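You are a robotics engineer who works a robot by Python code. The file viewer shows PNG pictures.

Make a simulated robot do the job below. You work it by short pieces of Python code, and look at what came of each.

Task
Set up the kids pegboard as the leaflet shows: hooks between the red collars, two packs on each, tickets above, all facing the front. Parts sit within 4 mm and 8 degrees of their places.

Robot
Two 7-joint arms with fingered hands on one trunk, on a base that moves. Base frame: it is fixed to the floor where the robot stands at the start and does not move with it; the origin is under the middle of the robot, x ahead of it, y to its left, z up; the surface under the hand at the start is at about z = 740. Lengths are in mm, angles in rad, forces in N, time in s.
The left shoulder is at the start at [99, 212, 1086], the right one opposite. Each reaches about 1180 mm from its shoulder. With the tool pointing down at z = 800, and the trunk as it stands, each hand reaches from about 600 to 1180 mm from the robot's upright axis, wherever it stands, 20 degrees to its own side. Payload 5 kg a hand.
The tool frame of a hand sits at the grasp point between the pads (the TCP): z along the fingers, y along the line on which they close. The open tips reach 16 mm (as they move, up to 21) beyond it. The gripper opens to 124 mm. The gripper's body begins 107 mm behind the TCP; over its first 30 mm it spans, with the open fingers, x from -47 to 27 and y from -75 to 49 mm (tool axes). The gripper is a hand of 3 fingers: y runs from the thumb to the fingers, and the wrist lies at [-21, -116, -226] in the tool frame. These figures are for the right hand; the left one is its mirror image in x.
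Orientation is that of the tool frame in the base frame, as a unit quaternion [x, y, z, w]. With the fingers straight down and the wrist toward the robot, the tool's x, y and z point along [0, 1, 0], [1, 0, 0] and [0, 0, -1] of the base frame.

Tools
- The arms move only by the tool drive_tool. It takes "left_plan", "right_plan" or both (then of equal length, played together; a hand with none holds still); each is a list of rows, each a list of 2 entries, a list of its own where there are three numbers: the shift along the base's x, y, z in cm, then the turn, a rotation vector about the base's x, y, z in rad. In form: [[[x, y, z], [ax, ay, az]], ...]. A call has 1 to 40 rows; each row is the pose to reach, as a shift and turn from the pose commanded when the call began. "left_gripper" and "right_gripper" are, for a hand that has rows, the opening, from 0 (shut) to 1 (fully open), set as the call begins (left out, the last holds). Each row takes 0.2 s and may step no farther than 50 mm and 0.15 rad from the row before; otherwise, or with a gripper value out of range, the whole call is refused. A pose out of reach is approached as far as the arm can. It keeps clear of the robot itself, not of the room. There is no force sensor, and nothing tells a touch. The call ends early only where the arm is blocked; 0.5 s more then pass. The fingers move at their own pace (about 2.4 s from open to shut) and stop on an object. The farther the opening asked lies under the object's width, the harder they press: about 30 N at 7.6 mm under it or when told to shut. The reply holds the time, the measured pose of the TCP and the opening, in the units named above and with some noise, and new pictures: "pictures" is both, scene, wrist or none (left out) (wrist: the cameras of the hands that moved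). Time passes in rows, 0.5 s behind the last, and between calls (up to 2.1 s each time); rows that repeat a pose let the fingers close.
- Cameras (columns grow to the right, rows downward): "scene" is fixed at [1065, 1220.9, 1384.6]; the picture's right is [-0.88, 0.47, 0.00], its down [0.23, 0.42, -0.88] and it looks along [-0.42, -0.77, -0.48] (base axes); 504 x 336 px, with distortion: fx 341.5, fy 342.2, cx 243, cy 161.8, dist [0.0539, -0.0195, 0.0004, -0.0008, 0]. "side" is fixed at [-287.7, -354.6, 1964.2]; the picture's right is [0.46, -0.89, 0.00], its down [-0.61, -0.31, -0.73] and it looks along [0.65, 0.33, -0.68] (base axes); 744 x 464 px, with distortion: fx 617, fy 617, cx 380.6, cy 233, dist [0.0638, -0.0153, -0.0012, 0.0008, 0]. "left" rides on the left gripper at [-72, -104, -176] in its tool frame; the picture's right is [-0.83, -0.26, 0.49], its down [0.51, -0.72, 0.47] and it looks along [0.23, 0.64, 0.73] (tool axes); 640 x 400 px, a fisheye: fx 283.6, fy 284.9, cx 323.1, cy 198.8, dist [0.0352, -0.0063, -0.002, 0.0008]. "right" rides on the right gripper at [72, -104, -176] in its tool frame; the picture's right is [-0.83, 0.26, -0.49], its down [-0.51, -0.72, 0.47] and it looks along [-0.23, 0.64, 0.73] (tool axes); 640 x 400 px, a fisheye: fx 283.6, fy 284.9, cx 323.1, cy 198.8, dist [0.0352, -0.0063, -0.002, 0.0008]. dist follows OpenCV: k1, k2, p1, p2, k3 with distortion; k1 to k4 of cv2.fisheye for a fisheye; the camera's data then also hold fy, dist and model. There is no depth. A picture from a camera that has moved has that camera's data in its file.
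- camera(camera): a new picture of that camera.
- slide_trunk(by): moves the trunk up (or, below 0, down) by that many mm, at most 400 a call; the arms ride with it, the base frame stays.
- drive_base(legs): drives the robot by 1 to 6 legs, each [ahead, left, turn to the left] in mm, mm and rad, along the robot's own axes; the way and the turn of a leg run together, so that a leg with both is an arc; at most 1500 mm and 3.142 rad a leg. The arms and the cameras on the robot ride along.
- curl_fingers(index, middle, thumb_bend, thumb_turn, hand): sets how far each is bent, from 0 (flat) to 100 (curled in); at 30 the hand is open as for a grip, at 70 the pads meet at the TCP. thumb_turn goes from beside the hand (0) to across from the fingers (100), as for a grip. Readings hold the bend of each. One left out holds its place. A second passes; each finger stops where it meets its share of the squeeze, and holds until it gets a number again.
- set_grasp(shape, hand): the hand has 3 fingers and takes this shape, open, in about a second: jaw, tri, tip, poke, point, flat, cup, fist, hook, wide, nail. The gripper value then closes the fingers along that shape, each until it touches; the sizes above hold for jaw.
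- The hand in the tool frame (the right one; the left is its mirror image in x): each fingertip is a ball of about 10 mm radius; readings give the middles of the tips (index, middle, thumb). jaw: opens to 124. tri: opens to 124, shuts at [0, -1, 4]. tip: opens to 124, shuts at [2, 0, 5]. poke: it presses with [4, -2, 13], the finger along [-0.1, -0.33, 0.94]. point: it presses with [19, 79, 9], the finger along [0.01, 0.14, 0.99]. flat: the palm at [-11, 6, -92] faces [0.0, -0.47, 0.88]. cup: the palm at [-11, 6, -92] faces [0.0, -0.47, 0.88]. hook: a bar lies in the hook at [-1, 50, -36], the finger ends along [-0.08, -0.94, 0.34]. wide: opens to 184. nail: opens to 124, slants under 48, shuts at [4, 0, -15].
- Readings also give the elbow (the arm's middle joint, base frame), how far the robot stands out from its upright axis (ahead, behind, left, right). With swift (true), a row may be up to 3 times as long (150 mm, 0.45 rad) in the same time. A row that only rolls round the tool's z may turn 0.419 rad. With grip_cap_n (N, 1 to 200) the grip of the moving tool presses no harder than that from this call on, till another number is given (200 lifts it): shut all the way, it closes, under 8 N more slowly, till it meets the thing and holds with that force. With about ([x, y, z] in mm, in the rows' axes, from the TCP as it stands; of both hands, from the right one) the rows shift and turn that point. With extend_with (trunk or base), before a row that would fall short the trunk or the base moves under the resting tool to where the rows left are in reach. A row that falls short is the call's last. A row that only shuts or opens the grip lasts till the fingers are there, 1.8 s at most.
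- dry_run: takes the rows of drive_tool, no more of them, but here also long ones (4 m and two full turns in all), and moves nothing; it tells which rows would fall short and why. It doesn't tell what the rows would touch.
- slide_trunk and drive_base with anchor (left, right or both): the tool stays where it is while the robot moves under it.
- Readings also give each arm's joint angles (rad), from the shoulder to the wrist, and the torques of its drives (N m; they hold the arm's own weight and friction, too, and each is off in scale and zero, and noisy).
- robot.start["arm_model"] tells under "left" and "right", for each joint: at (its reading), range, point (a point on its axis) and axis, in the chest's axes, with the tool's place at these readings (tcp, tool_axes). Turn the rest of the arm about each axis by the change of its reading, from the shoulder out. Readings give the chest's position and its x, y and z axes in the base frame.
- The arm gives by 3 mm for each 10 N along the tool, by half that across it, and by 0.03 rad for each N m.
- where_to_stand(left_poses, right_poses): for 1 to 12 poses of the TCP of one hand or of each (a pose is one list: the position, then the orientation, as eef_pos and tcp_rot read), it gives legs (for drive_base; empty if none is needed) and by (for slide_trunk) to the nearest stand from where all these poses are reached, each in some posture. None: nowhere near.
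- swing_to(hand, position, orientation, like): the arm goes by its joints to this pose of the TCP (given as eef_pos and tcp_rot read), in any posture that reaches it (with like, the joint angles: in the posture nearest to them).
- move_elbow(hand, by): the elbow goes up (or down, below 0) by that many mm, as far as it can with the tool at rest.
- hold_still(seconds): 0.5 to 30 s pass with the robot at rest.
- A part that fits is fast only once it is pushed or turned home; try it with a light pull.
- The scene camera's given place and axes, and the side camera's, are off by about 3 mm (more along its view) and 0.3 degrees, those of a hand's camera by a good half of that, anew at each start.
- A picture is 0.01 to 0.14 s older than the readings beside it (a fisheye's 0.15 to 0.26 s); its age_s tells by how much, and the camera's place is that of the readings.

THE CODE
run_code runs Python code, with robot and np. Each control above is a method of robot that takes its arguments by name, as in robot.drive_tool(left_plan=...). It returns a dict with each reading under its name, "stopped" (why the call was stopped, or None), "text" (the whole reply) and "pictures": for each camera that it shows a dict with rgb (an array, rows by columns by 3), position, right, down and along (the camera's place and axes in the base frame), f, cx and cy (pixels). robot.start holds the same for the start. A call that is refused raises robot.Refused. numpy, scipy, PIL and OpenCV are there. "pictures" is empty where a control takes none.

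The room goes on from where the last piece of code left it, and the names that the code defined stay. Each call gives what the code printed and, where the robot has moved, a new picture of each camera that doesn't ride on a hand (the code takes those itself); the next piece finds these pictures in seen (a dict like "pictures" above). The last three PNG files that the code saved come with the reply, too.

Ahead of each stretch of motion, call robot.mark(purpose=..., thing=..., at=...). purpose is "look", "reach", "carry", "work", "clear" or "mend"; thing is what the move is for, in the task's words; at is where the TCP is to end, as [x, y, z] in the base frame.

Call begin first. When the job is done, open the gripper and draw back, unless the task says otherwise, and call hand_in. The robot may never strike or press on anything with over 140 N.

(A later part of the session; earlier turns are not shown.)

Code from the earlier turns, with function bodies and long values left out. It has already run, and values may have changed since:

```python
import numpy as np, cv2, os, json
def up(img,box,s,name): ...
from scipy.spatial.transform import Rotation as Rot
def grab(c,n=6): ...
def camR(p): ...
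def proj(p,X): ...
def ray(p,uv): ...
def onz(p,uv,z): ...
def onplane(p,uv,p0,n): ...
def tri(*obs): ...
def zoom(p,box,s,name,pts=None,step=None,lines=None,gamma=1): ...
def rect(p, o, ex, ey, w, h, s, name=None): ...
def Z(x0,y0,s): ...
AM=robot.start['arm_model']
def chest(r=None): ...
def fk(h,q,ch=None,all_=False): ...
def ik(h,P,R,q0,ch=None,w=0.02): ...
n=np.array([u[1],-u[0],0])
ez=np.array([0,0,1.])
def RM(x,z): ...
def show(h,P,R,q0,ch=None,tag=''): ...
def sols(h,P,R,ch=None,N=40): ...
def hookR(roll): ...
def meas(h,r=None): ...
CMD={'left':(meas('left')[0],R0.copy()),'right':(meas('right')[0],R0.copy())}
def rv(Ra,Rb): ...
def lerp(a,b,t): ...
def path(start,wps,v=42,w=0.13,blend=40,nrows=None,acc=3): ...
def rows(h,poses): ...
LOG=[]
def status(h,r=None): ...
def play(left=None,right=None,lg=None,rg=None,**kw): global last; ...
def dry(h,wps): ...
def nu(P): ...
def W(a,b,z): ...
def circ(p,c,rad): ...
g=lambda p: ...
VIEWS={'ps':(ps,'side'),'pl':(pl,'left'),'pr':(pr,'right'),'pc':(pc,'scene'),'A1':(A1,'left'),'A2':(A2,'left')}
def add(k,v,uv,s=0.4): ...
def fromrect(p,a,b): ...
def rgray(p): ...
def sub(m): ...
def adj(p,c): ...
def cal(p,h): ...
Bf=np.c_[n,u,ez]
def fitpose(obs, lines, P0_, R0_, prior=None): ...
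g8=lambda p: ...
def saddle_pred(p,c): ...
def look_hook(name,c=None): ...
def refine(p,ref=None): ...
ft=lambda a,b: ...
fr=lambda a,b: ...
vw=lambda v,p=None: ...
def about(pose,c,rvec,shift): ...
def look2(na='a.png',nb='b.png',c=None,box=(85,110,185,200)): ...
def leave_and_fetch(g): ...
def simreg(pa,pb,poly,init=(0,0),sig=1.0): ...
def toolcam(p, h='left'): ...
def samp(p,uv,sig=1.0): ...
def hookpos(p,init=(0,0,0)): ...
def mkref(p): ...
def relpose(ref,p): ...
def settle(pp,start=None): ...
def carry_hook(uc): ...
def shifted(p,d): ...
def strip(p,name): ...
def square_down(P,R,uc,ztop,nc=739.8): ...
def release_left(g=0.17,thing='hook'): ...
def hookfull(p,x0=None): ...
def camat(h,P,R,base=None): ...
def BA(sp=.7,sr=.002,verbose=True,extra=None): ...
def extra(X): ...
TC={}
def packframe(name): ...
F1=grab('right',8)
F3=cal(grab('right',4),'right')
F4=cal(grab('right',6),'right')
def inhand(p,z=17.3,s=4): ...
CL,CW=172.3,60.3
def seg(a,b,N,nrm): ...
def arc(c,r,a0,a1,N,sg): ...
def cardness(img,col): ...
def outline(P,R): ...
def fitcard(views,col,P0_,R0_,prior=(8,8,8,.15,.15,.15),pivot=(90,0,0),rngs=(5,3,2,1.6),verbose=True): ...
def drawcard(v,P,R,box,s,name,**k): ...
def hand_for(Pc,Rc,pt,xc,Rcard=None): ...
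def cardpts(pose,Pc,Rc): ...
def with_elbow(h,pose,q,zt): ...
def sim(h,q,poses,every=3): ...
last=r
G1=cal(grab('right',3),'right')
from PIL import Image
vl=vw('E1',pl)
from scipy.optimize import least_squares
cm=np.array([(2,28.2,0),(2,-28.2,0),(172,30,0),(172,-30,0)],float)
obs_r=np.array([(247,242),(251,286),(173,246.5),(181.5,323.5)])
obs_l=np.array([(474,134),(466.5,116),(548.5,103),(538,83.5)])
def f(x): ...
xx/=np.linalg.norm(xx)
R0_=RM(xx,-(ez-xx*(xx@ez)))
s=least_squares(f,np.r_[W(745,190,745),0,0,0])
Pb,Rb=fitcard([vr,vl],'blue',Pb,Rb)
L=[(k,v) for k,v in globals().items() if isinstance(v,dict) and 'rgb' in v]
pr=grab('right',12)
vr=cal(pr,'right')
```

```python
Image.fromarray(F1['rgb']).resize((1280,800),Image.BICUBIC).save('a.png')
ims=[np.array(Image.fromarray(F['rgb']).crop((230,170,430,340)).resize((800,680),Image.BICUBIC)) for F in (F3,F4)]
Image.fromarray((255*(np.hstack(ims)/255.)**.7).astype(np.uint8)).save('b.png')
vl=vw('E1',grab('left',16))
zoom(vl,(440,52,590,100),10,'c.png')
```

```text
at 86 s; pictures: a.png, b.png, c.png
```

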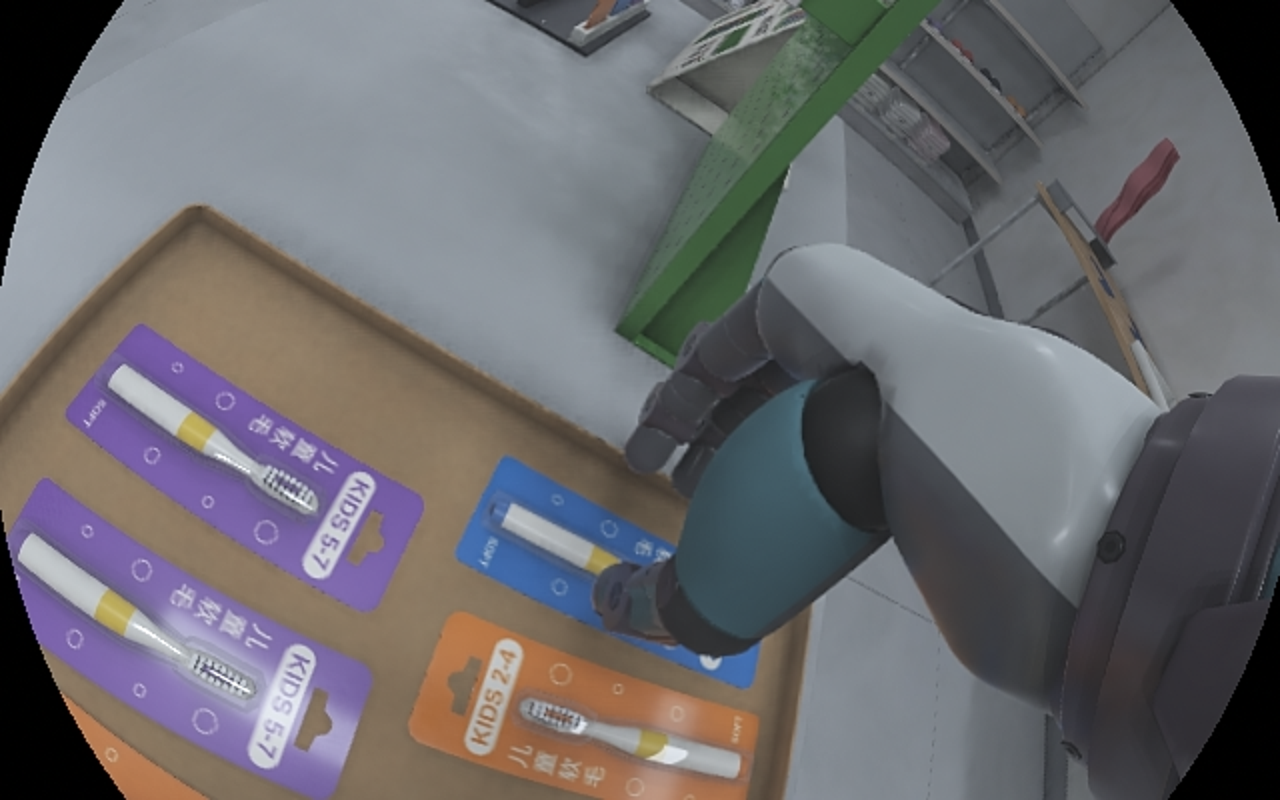

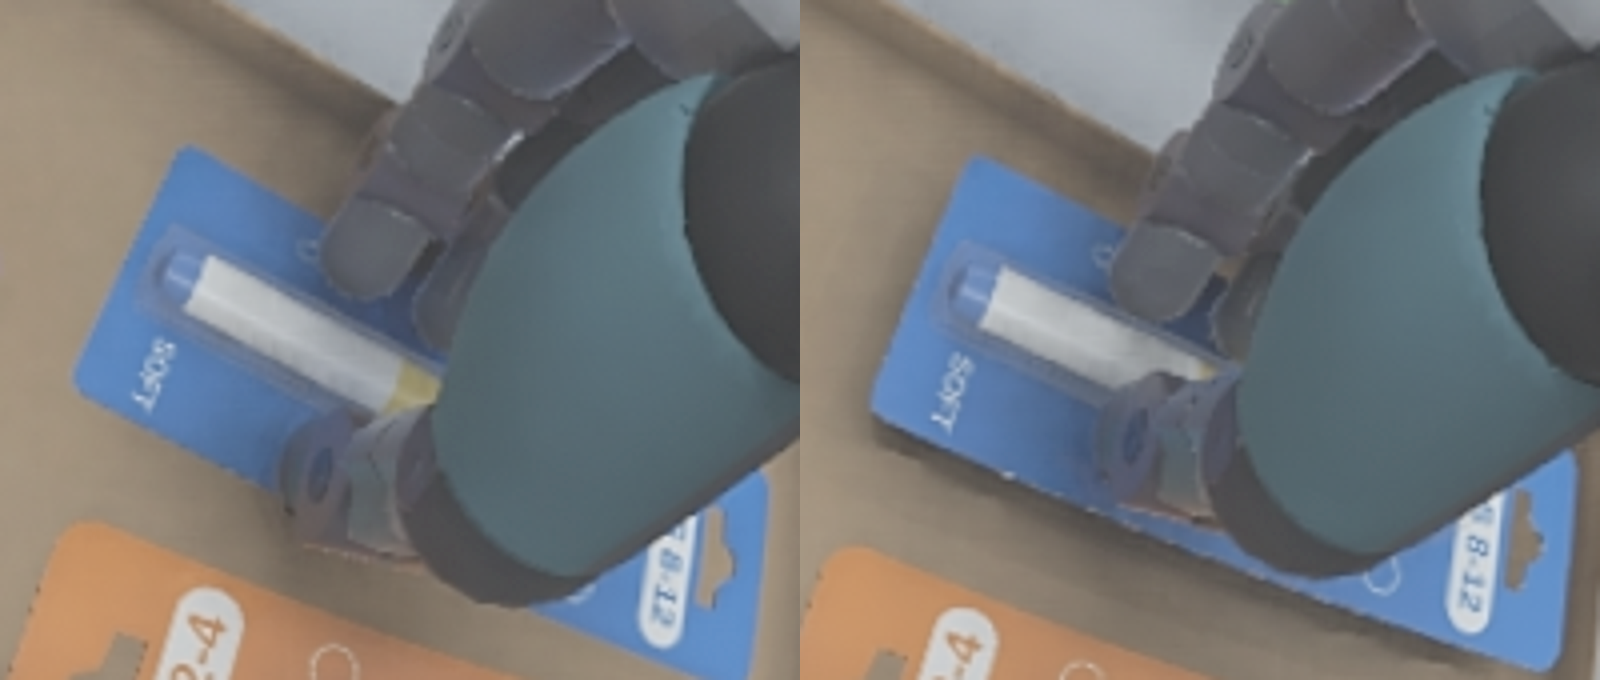

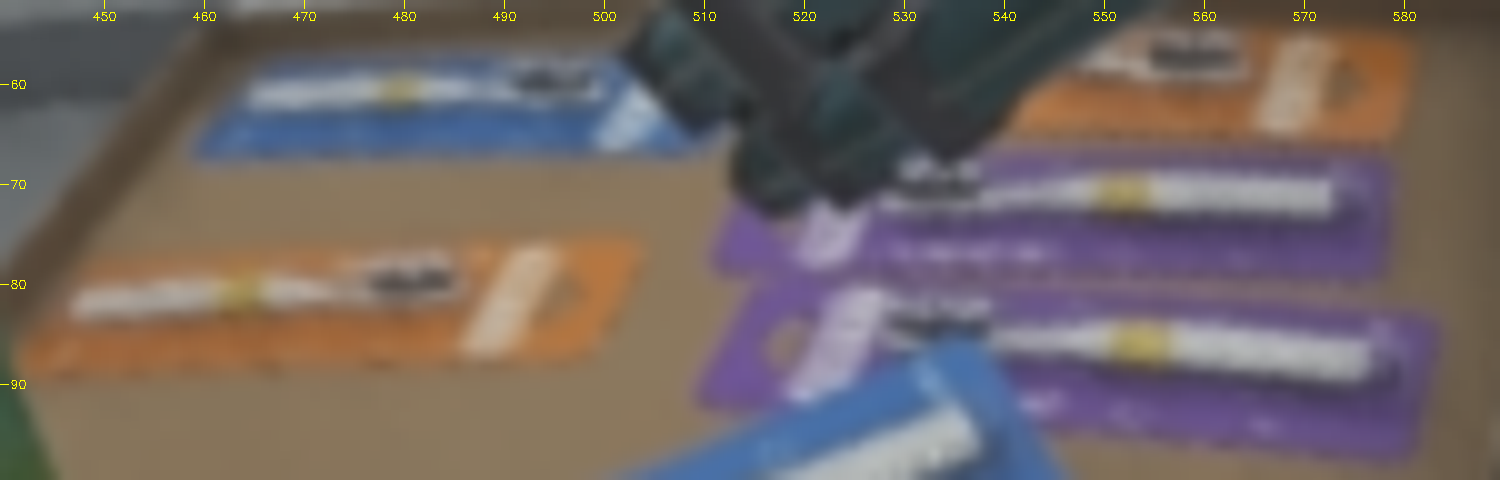

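```python
XG=110.
Pg=Pb+Rb@np.array([XG-4,0,0.])
pre=(Pg-Rb[:,2]*40,Rb)
print(nu(pre[0]))
q0=np.array(last['right_joint angles'])
pp=path(CMD['right'],[pre])
print(len(pp));q=sim('right',q0,pp,2)
print(AM['right']['range'])
dry('right',[pre,(Pg,Rb)])
```

```text
[686.1 128.8 803.5]
12
   [649.  136.6 872.4] elbow [ 466. -522. 1075.] [ 2.18  0.78 -1.7   2.39  0.44 -1.09  0.27] 0.0
   [655.7 135.2 859.9] elbow [ 464. -523. 1105.] [ 2.26  0.78 -1.73  2.29  0.78 -0.95  0.08] 0.0
   [663.8 133.5 844.9] elbow [ 472. -512. 1124.] [ 2.31  0.75 -1.74  2.14  1.22 -0.89 -0.24] 0.0
   [671.9 131.8 829.8] elbow [ 490. -489. 1117.] [ 2.29  0.69 -1.71  1.96  1.6  -0.99 -0.57] 0.0
   [680.  130.  814.8] elbow [ 513. -454. 1100.] [ 2.24  0.6  -1.68  1.76  1.86 -1.17 -0.8 ] 0.0
   [685.1 129.  805.4] elbow [ 528. -427. 1089.] [ 2.21  0.54 -1.67  1.62  1.98 -1.31 -0.91] 0.0
   [686.1 128.8 803.5] elbow [ 531. -421. 1087.] [ 2.21  0.52 -1.67  1.59  2.   -1.33 -0.93] 0.0
[[-1.15192, 2.96706], [-0.40143, 2.56563], [-2.56563, 2.56563], [0.03491, 2.51327], [-2.86234, 2.86234], [-2.00713, 2.00713], [-3.00197, 3.00197]]
every row is in reach
right fingertips at the last pose, as now bent (base frame): [[685.0, -29.0, 760.0], [707.0, -21.0, 759.0], [698.0, -35.0, 763.0]]
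at 86 s; pictures: scene, side
```

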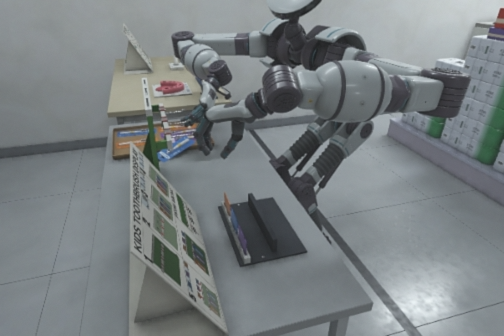

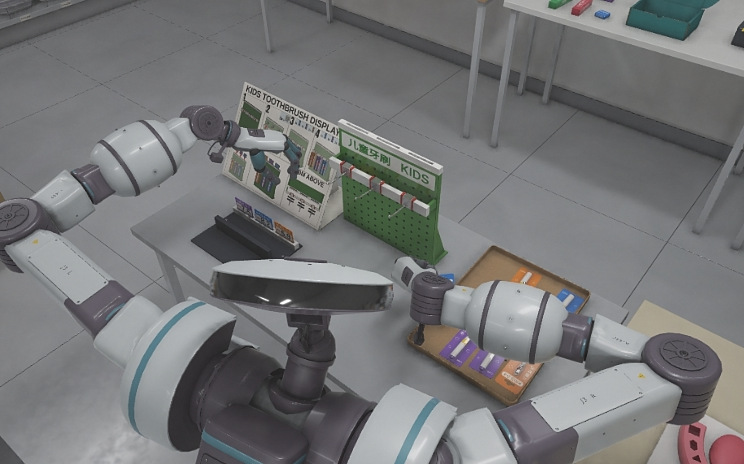

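```python
robot.mark(purpose='mend',thing='blue pack',at=[float(v) for v in Pg.round()])
r=robot.set_grasp(shape='nail',hand='right');last=r;print(r['right_opening'],r['right_fingertips'],r['right_bend'],r['time'])
pre=(Pg-Rb[:,2]*30,Rb)
pp=settle(path(CMD['right'],[pre]))
r=play(right=pp,rg=0.25,grip_cap_n=60);print(r['right_fingertips'],r['right_bend'])
H1=grab('right',6);H1l=grab('left',6)
Image.fromarray(H1['rgb']).resize((1280,800),Image.BICUBIC).save('a.png')
zoom(H1l,(440,10,600,150),7,'b.png',gamma=.7)
```

```text
118.5 [[0.9, 69.0, 4.0], [-12.9, -3.9, -55.0], [0.0, -67.4, 4.7]] [31.0, 92.0, 32.0, 97.0] 87.1
right t 90.1 pos [696.  -21.9 792.6] d [-1.4 -0.7 -1.3] drot [-0.003 -0.001 -0.002] open 31.3 q [ 2.26  0.52 -1.77  1.6   2.04 -1.27 -0.96] elbow [ 530. -419. 1105.] stopped None
[[3.8, 25.7, -14.6], [-13.4, -4.6, -56.6], [3.6, -26.1, -16.9]] [71.0, 93.0, 50.0, 100.0]
at 90 s; pictures: scene, side, a.png, b.png
```

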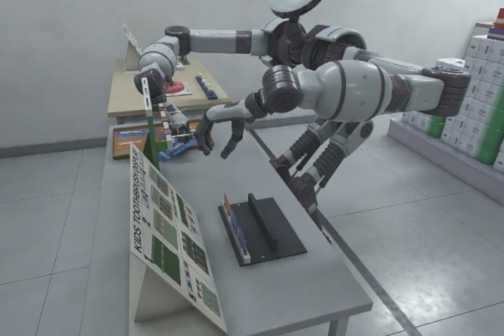

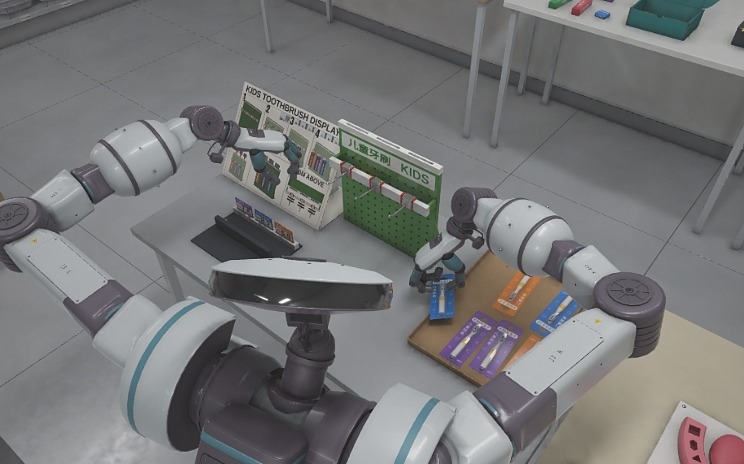

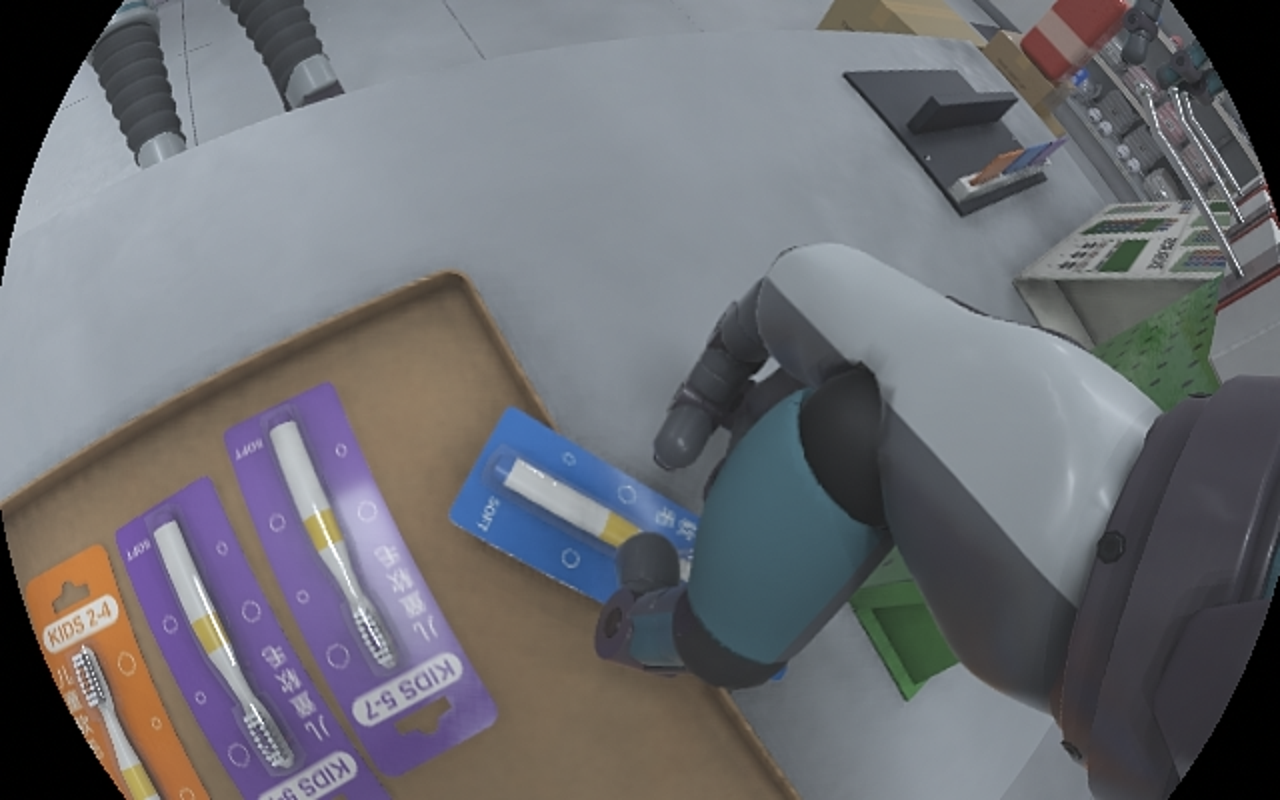

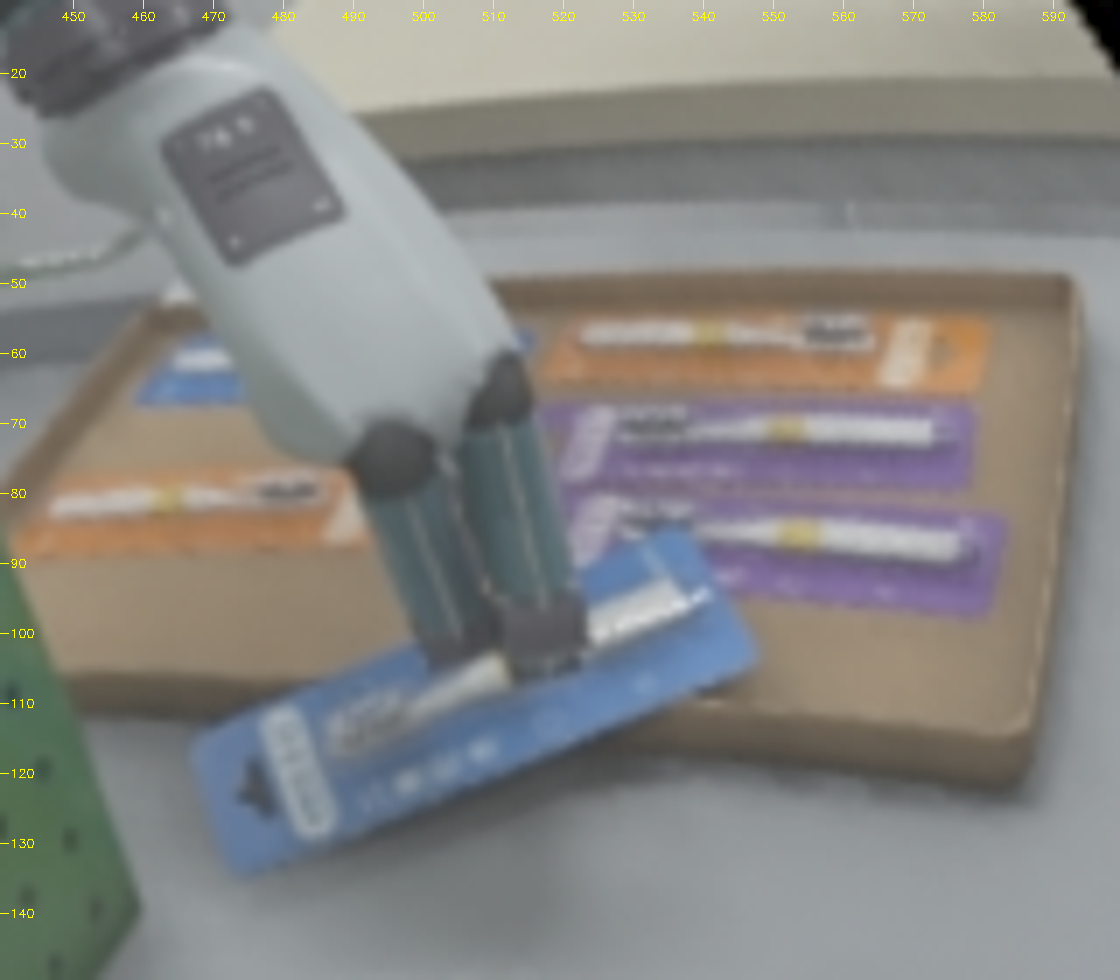

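```python
H1=grab('right',12)
t=toolcam(H1,'right')
Ph,Rh=meas('right')
Pc0=Rh.T@(Pb-Ph);Rc0=Rh.T@Rb
print(Pc0)
Pc,Rc=fitcard([t],'blue',Pc0,Rc0,prior=(4,4,2,.03,.03,.05))
print(Pc,Pc+Rc@np.array([110,0,0]))
tips=np.array(last['right_fingertips'])
Ls=[]
for c in (tips[0],tips[2]):
    d=c-t['position'];d/=np.linalg.norm(d);a=np.cross(d,[0,0,1.]);a/=np.linalg.norm(a);b=np.cross(d,a)
    Ls.append(proj(t,np.array([c+10*(np.cos(k)*a+np.sin(k)*b) for k in np.linspace(0,2*np.pi,40)])))
zoom(t,(280,190,380,345),8,'a.png',gamma=.6,lines=Ls)
zoom(t,(280,190,380,345),8,'b.png',gamma=.6)
drawcard(t,Pc,Rc,(210,190,410,350),6,'c.png')
```

```text
[-1.07336358e+02  3.00232627e-02  2.84099742e+01]
edges [(55, 0)] res px 0.06 x [-1.1  0.4  0.6] [1.6 0.8 1.1]
[-108.42870931   -1.37143668   30.27207785] [ 1.54476122  0.5985991  28.87395854]
at 90 s; pictures: a.png, b.png, c.png
```

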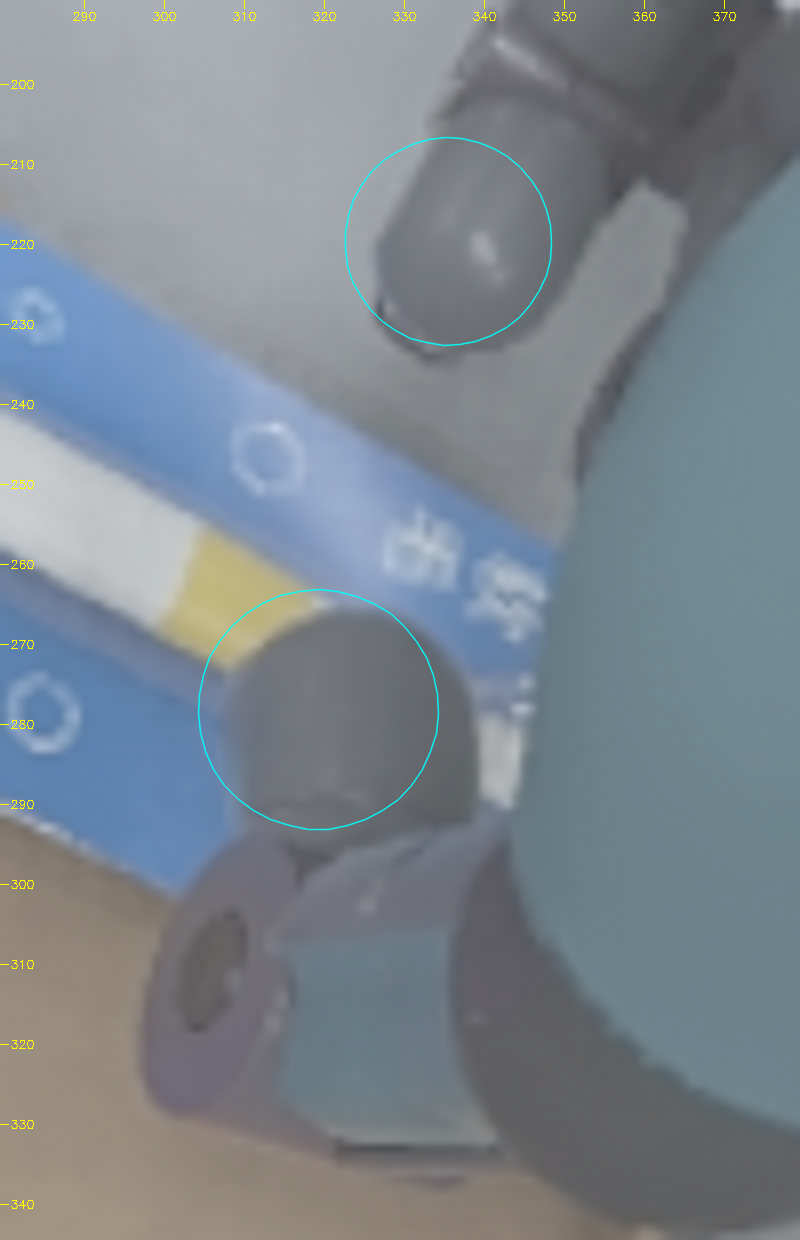

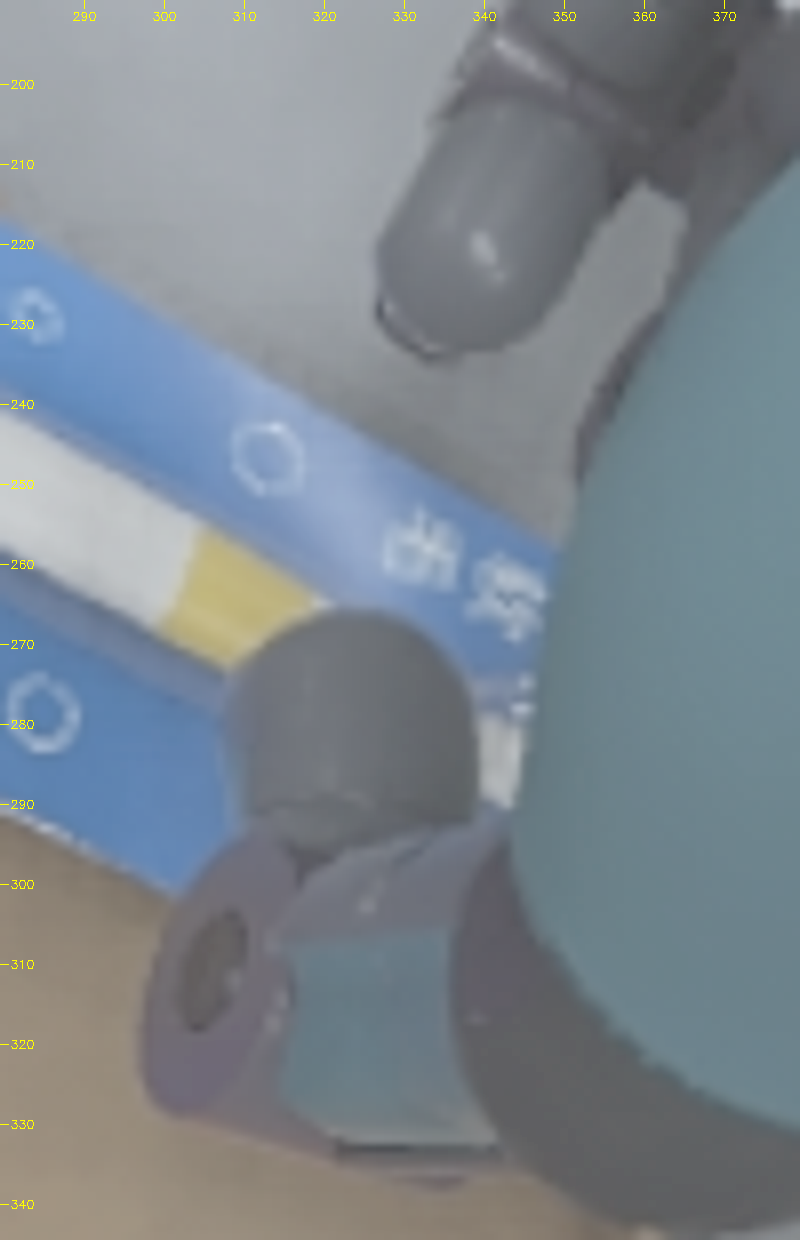

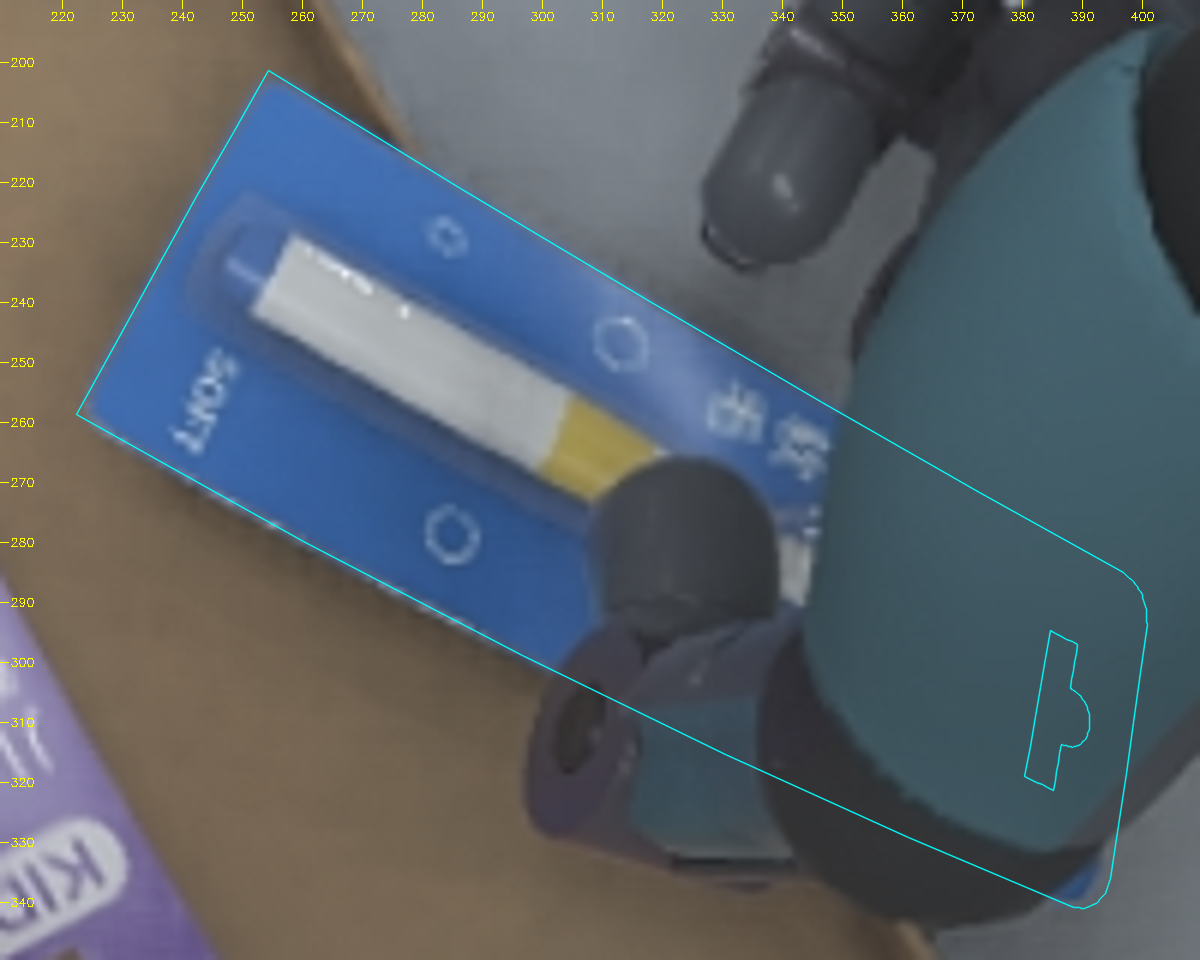

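```python
for nm,uv in [('nailA',(326.8,229)),('nailB',(333,234.3)),('nailmid',(329.7,232)),('ball',(337.8,222)),('joint',(348,203)),('thumbball',(323.5,280))]:
    for x in (0,2,4):
        print(nm,x,onplane(t,np.array(uv),np.array([x,0,0.]),np.array([1.,0,0])).round(1),end=' | ')
    print()
c=tips[0]
for d in np.eye(3): print((proj(t,(c+d)[None])-proj(t,c[None])).round(2))
print(TC['right'])
sd=grab('side',8);zoom(sd,(400,215,490,325),10,'a.png',gamma=.7)
sc=grab('scene',8);zoom(sc,(140,100,220,175),12,'b.png',gamma=.7)
```

```text
nailA 0 [ 0.  29.8  7.3] | nailA 2 [ 2. 26.  2.] | nailA 4 [ 4.  22.2 -3.2] | 
nailB 0 [ 0.  16.5 -9. ] | nailB 2 [  2.   13.  -13.8] | nailB 4 [  4.    9.6 -18.5] | 
nailmid 0 [ 0.  22.6 -1. ] | nailmid 2 [ 2. 19. -6.] | nailmid 4 [  4.   15.4 -11. ] | 
ball 0 [  0.   27.6 -11.2] | ball 2 [  2.   23.8 -15.9] | ball 4 [  4.   20.1 -20.6] | 
joint 0 [  0.   42.2 -20.4] | joint 2 [  2.   38.1 -24.8] | joint 4 [  4.   33.9 -29.3] | 
thumbball 0 [  0.  -25.6 -16.2] | thumbball 2 [  2.  -27.8 -20.8] | thumbball 4 [  4.  -30.1 -25.4] | 
[[-1.06 -0.63]]
[[ 0.3  -0.99]]
[[-0.67  0.54]]
{'position': array([  70.76933727, -105.34043024, -177.91565318]), 'right': array([-0.831668  ,  0.25998064, -0.490651  ]), 'down': array([-0.50444104, -0.72308023,  0.47190488]), 'along': array([-0.23209391,  0.63997269,  0.73250759])}
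at 90 s; pictures: a.png, b.png
```

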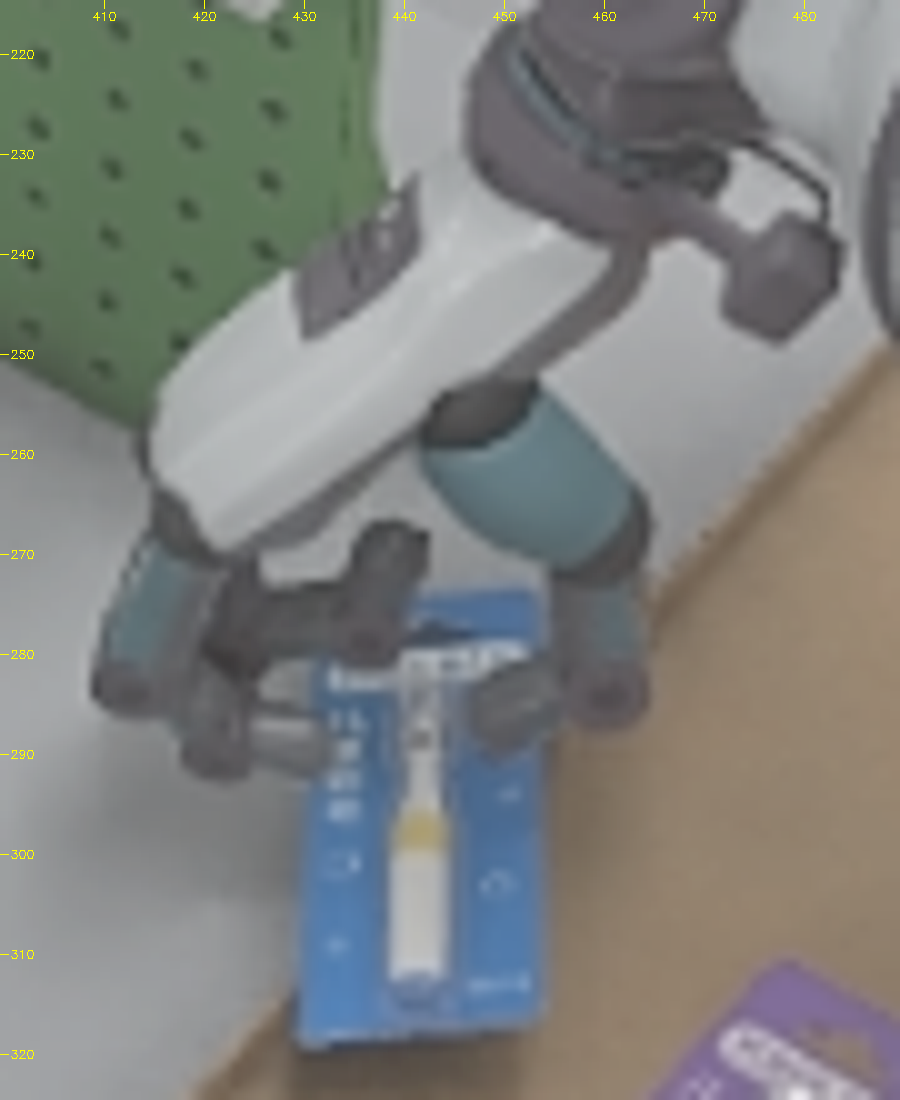

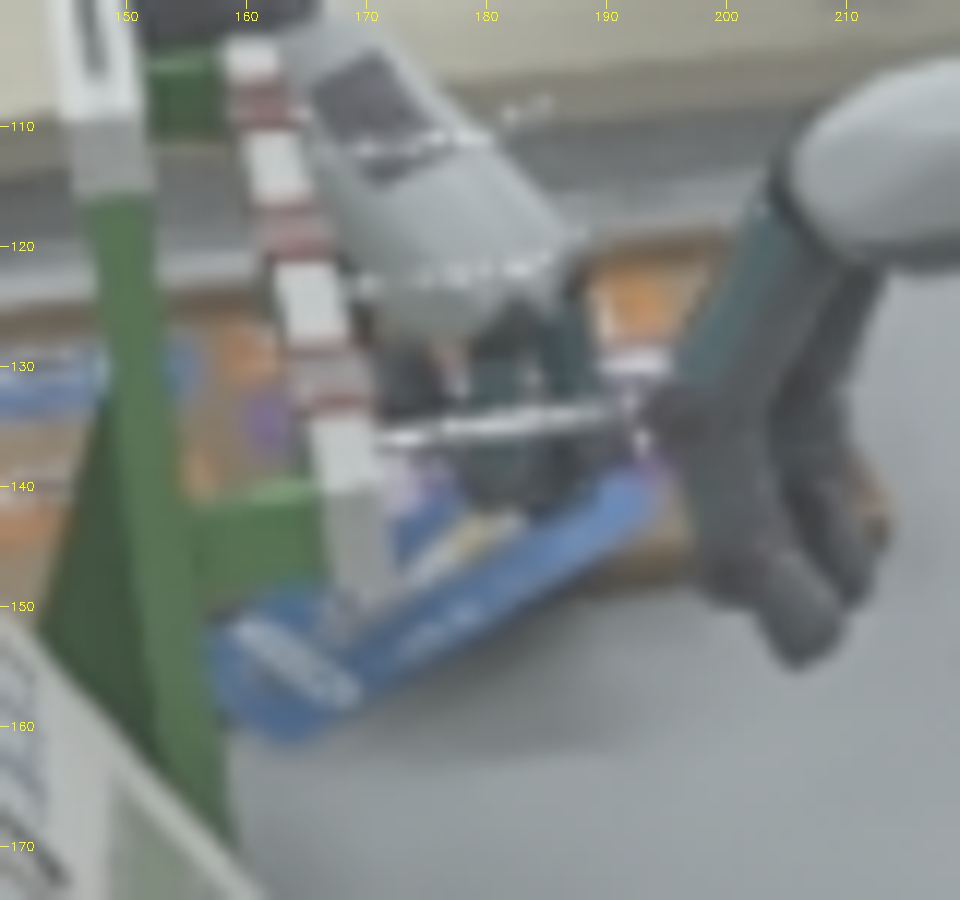

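```python
XG=98.
Pg=Pb+Rb@np.array([XG-3,0.3,0.])
pp=settle(path(CMD['right'],[(Pg-Rb[:,2]*14,Rb)],v=8))
print(len(pp))
r=play(right=pp,rg=0.46);print(r['right_fingertips'],r['right_bend'])
H2=grab('right',10);t=toolcam(H2,'right')
Ph,Rh=meas('right');Pc0=Rh.T@(Pb-Ph);Rc0=Rh.T@Rb
Pc,Rc=fitcard([t],'blue',Pc0,Rc0,prior=(4,4,2,.03,.03,.05));print(Pc0,Pc+Rc@np.array([XG,0,0]))
drawcard(t,Pc,Rc,(210,170,410,350),6,'a.png',gamma=.7)
sd=grab('side',8);zoom(sd,(400,225,490,325),10,'b.png',gamma=.7)
```

```text
6
right t 91.7 pos [705.5 -23.8 776.4] d [-1.1 -2.7 -0.4] drot [-0.004 -0.005 -0.001] open 57.2 q [ 2.23  0.51 -1.77  1.56  2.03 -1.27 -0.99] elbow [ 533. -414. 1095.] stopped None
[[1.5, 37.2, -6.4], [-13.4, -4.6, -56.6], [1.5, -39.4, -8.5]] [57.0, 93.0, 43.0, 100.0]
edges [(55, 0)] res px 0.06 x [-1.5  0.   0.3] [0.5 0.7 1. ]
[-96.90319281   1.88821546  13.08016314] [-0.44189759  1.82016795 13.08773728]
at 92 s; pictures: scene, side, a.png, b.png
```

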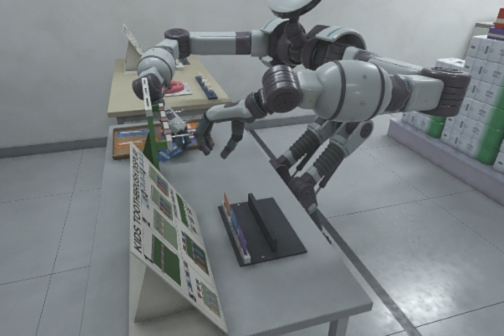

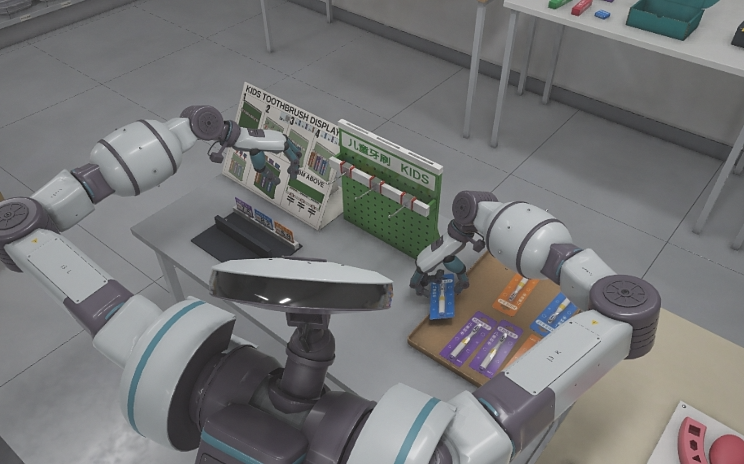

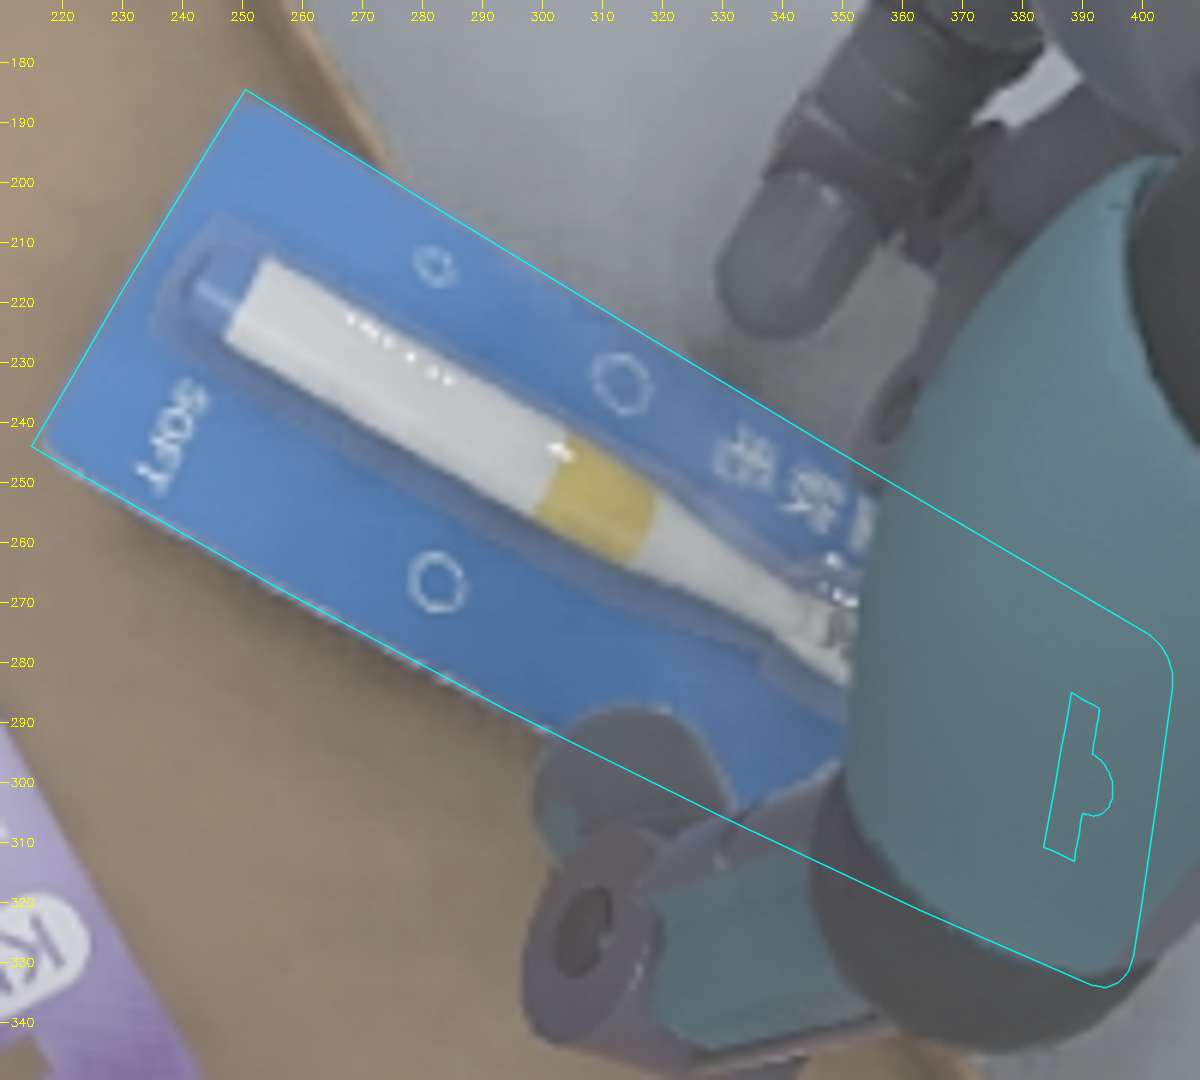

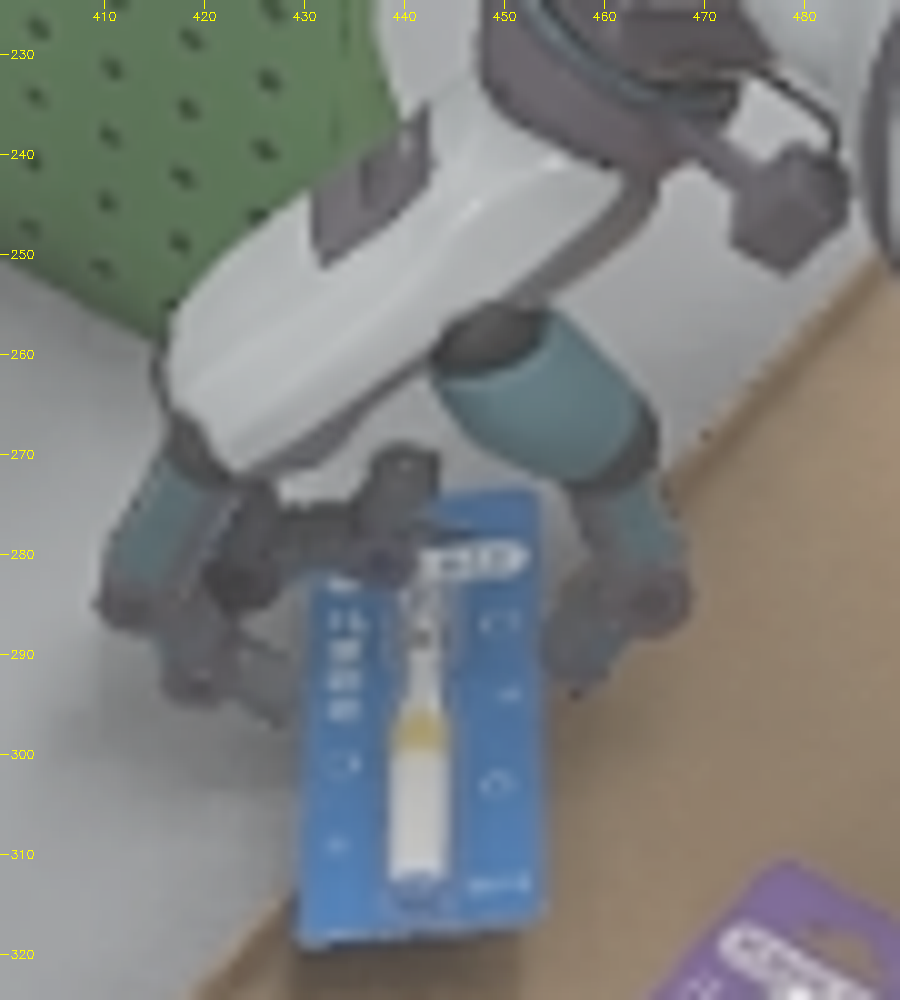

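```python
vh=cal(H1,'right')
PK={}
for nm,col in [('pur','purple'),('pur2','purple'),('or2','orange')]:
    h,R=packframe(nm);P=h-R[:,0]*17
    vs=[vh,cal(H2,'right')]
    P,R=fitcard(vs,col,P,R,prior=(8,8,1,.01,.01,.15),rngs=(8,5,3,2,1.6));PK[nm]=(P,R);print(nm,nu(P),nu(P+R[:,0]*172),(Bf.T@R[:,0]).round(3))
P,R=PK['pur']
ims=[]
for v in (vh,cal(F1,'right'),cal(G1,'right')):
    if v is not vh and False: pass
    im=np.ascontiguousarray(rect(v,P-R[:,0]*5+R[:,1]*35,R[:,0],-R[:,1],185,70,6))
    for x in range(0,180,10): cv2.line(im,((x+5)*6,0),((x+5)*6,10),(255,255,0),1);cv2.putText(im,str(x),((x+5)*6-8,24),0,.4,(255,255,0),1)
    ims.append(im);print((R.T@(v['position']-P)).round())
Image.fromarray(np.vstack(ims)).save('a.png')
```

```text
edges [(38, 7), (41, 7)] res px 0.63 x [ 3.1 -3.1  0.7] [-0.1  0.4  2.7]
pur [730.   19.4 741.9] [558.   19.3 743.2] [-1.    -0.     0.008]
edges [(98, 0), (102, 1)] res px 0.8 x [0.6 1.  1.5] [0.3 0.4 1.2]
pur2 [747.2 -53.5 741.3] [575.5 -64.6 742.3] [-0.998 -0.064  0.006]
edges [(111, 31), (89, 31)] res px 0.59 x [-6.7  9.  17.7] [-3.8 -3.3  2.1]
or2 [ 572.3 -140.7  730.5] [ 744.  -144.3  721. ] [ 0.998 -0.021 -0.055]
[  49.   32. -257.]
[  -2.  -59. -254.]
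[ 273.   15. -180.]
at 92 s; pictures: a.png
```

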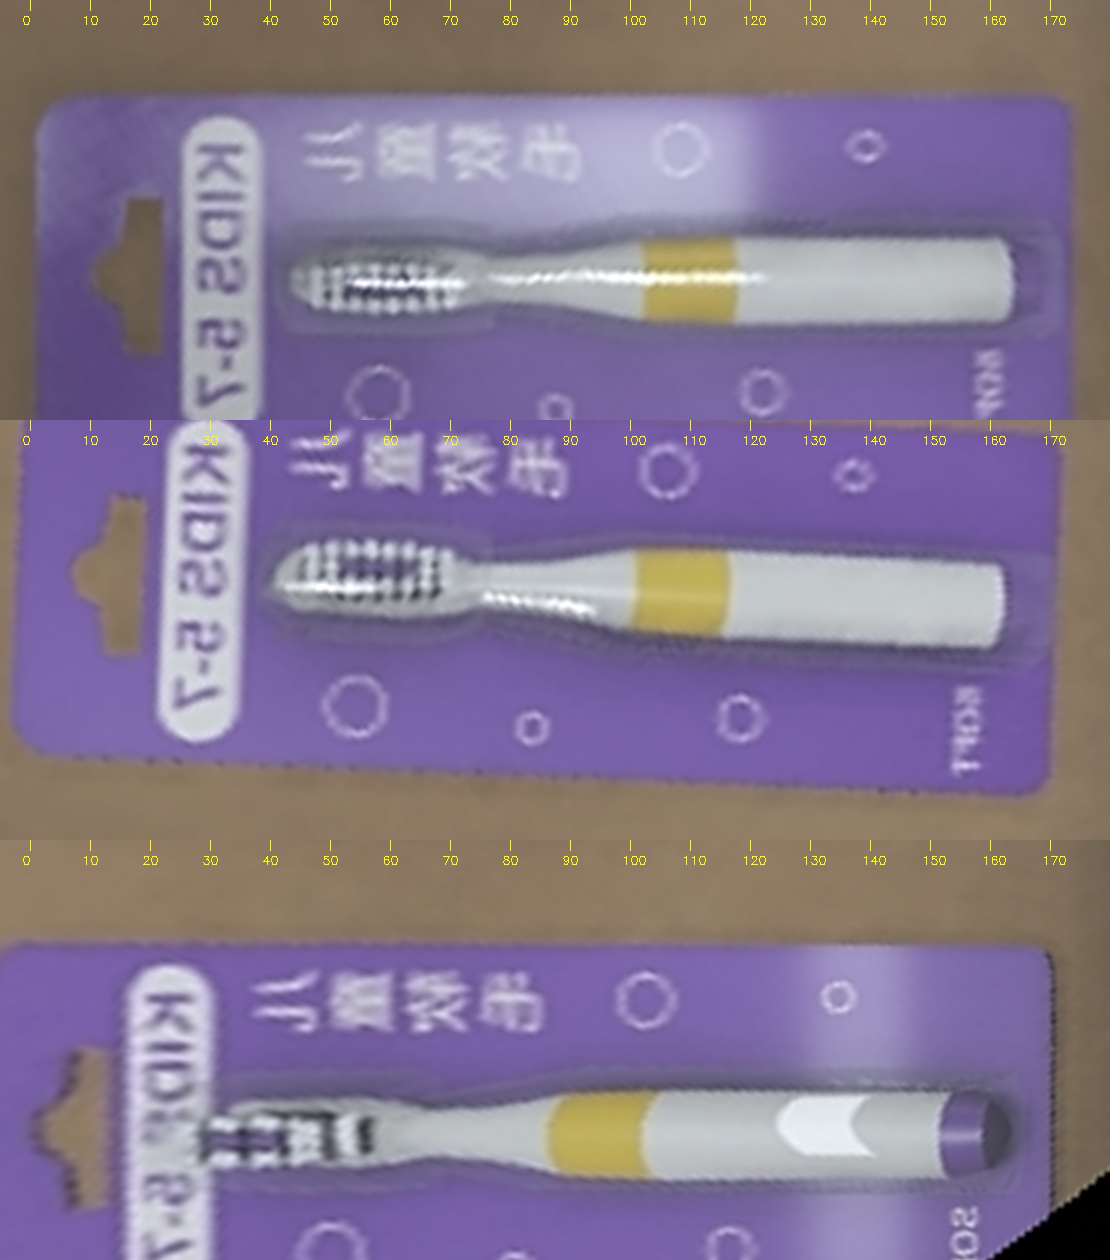

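```python
XG=57.5
Pg=Pb+Rb@np.array([XG,0.5,0.])
robot.mark(purpose='mend',thing='blue pack',at=[float(v) for v in (Pg-Rb[:,2]*16).round()])
r=play(right=path(CMD['right'],[(Pg-Rb[:,2]*40,Rb)],v=25))
r=robot.set_grasp(shape='tri',hand='right');last=r;print(r['right_opening'],r['right_fingertips'],r['right_bend'],r['time'])
pp=settle(path(CMD['right'],[(Pg-Rb[:,2]*24,Rb)],nrows=7))
r=play(right=pp,rg=0.235);print(r['right_fingertips'],r['right_bend'])
H3=grab('right',10);t=toolcam(H3,'right')
Ph,Rh=meas('right');Pc0=Rh.T@(Pb-Ph);Rc0=Rh.T@Rb
Pc,Rc=fitcard([t],'blue',Pc0,Rc0,prior=(4,4,2,.03,.03,.05));print(Pc0+Rc0@np.array([XG,0,0]),Pc+Rc@np.array([XG,0,0]))
drawcard(t,Pc,Rc,(180,150,410,350),5,'a.png',gamma=.7)
sd=grab('side',8);zoom(sd,(400,225,490,325),10,'b.png',gamma=.7)
H3l=grab('left',8);zoom(H3l,(440,40,570,150),8,'c.png',gamma=.7)
```

```text
right t 93.1 pos [740.9  -1.5 797.5] d [-1.1 -1.7  1.3] drot [-0.005 -0.001 -0.002] open 57.2 q [ 2.25  0.44 -1.75  1.44  2.07 -1.32 -1.02] elbow [ 548. -382. 1100.] stopped None
115.6 [[10.7, 69.2, 4.1], [-12.0, 65.6, 5.3], [-0.1, -71.4, 3.2]] [31.0, 33.0, 33.0, 97.0] 94.0
right t 96.3 pos [741.7  -4.7 780.2] d [ 0.5 -0.6 -0.6] drot [-0.003 -0.001 -0.002] open 31.8 q [ 2.24  0.44 -1.76  1.44  2.06 -1.3  -1.04] elbow [ 550. -385. 1094.] stopped None
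[[13.3, 24.0, 5.4], [-11.3, 25.6, 4.9], [0.6, -26.2, 2.2]] [61.0, 60.0, 59.0, 100.0]
edges [(70, 0)] res px 0.07 x [-2.4  1.3 -0.9] [0.9 1.1 0.8]
[ 0.27317789  0.12888837 23.26518469] [-2.14680422  0.9192922  22.95807948]
at 96 s; pictures: scene, side, a.png, b.png, c.png
```

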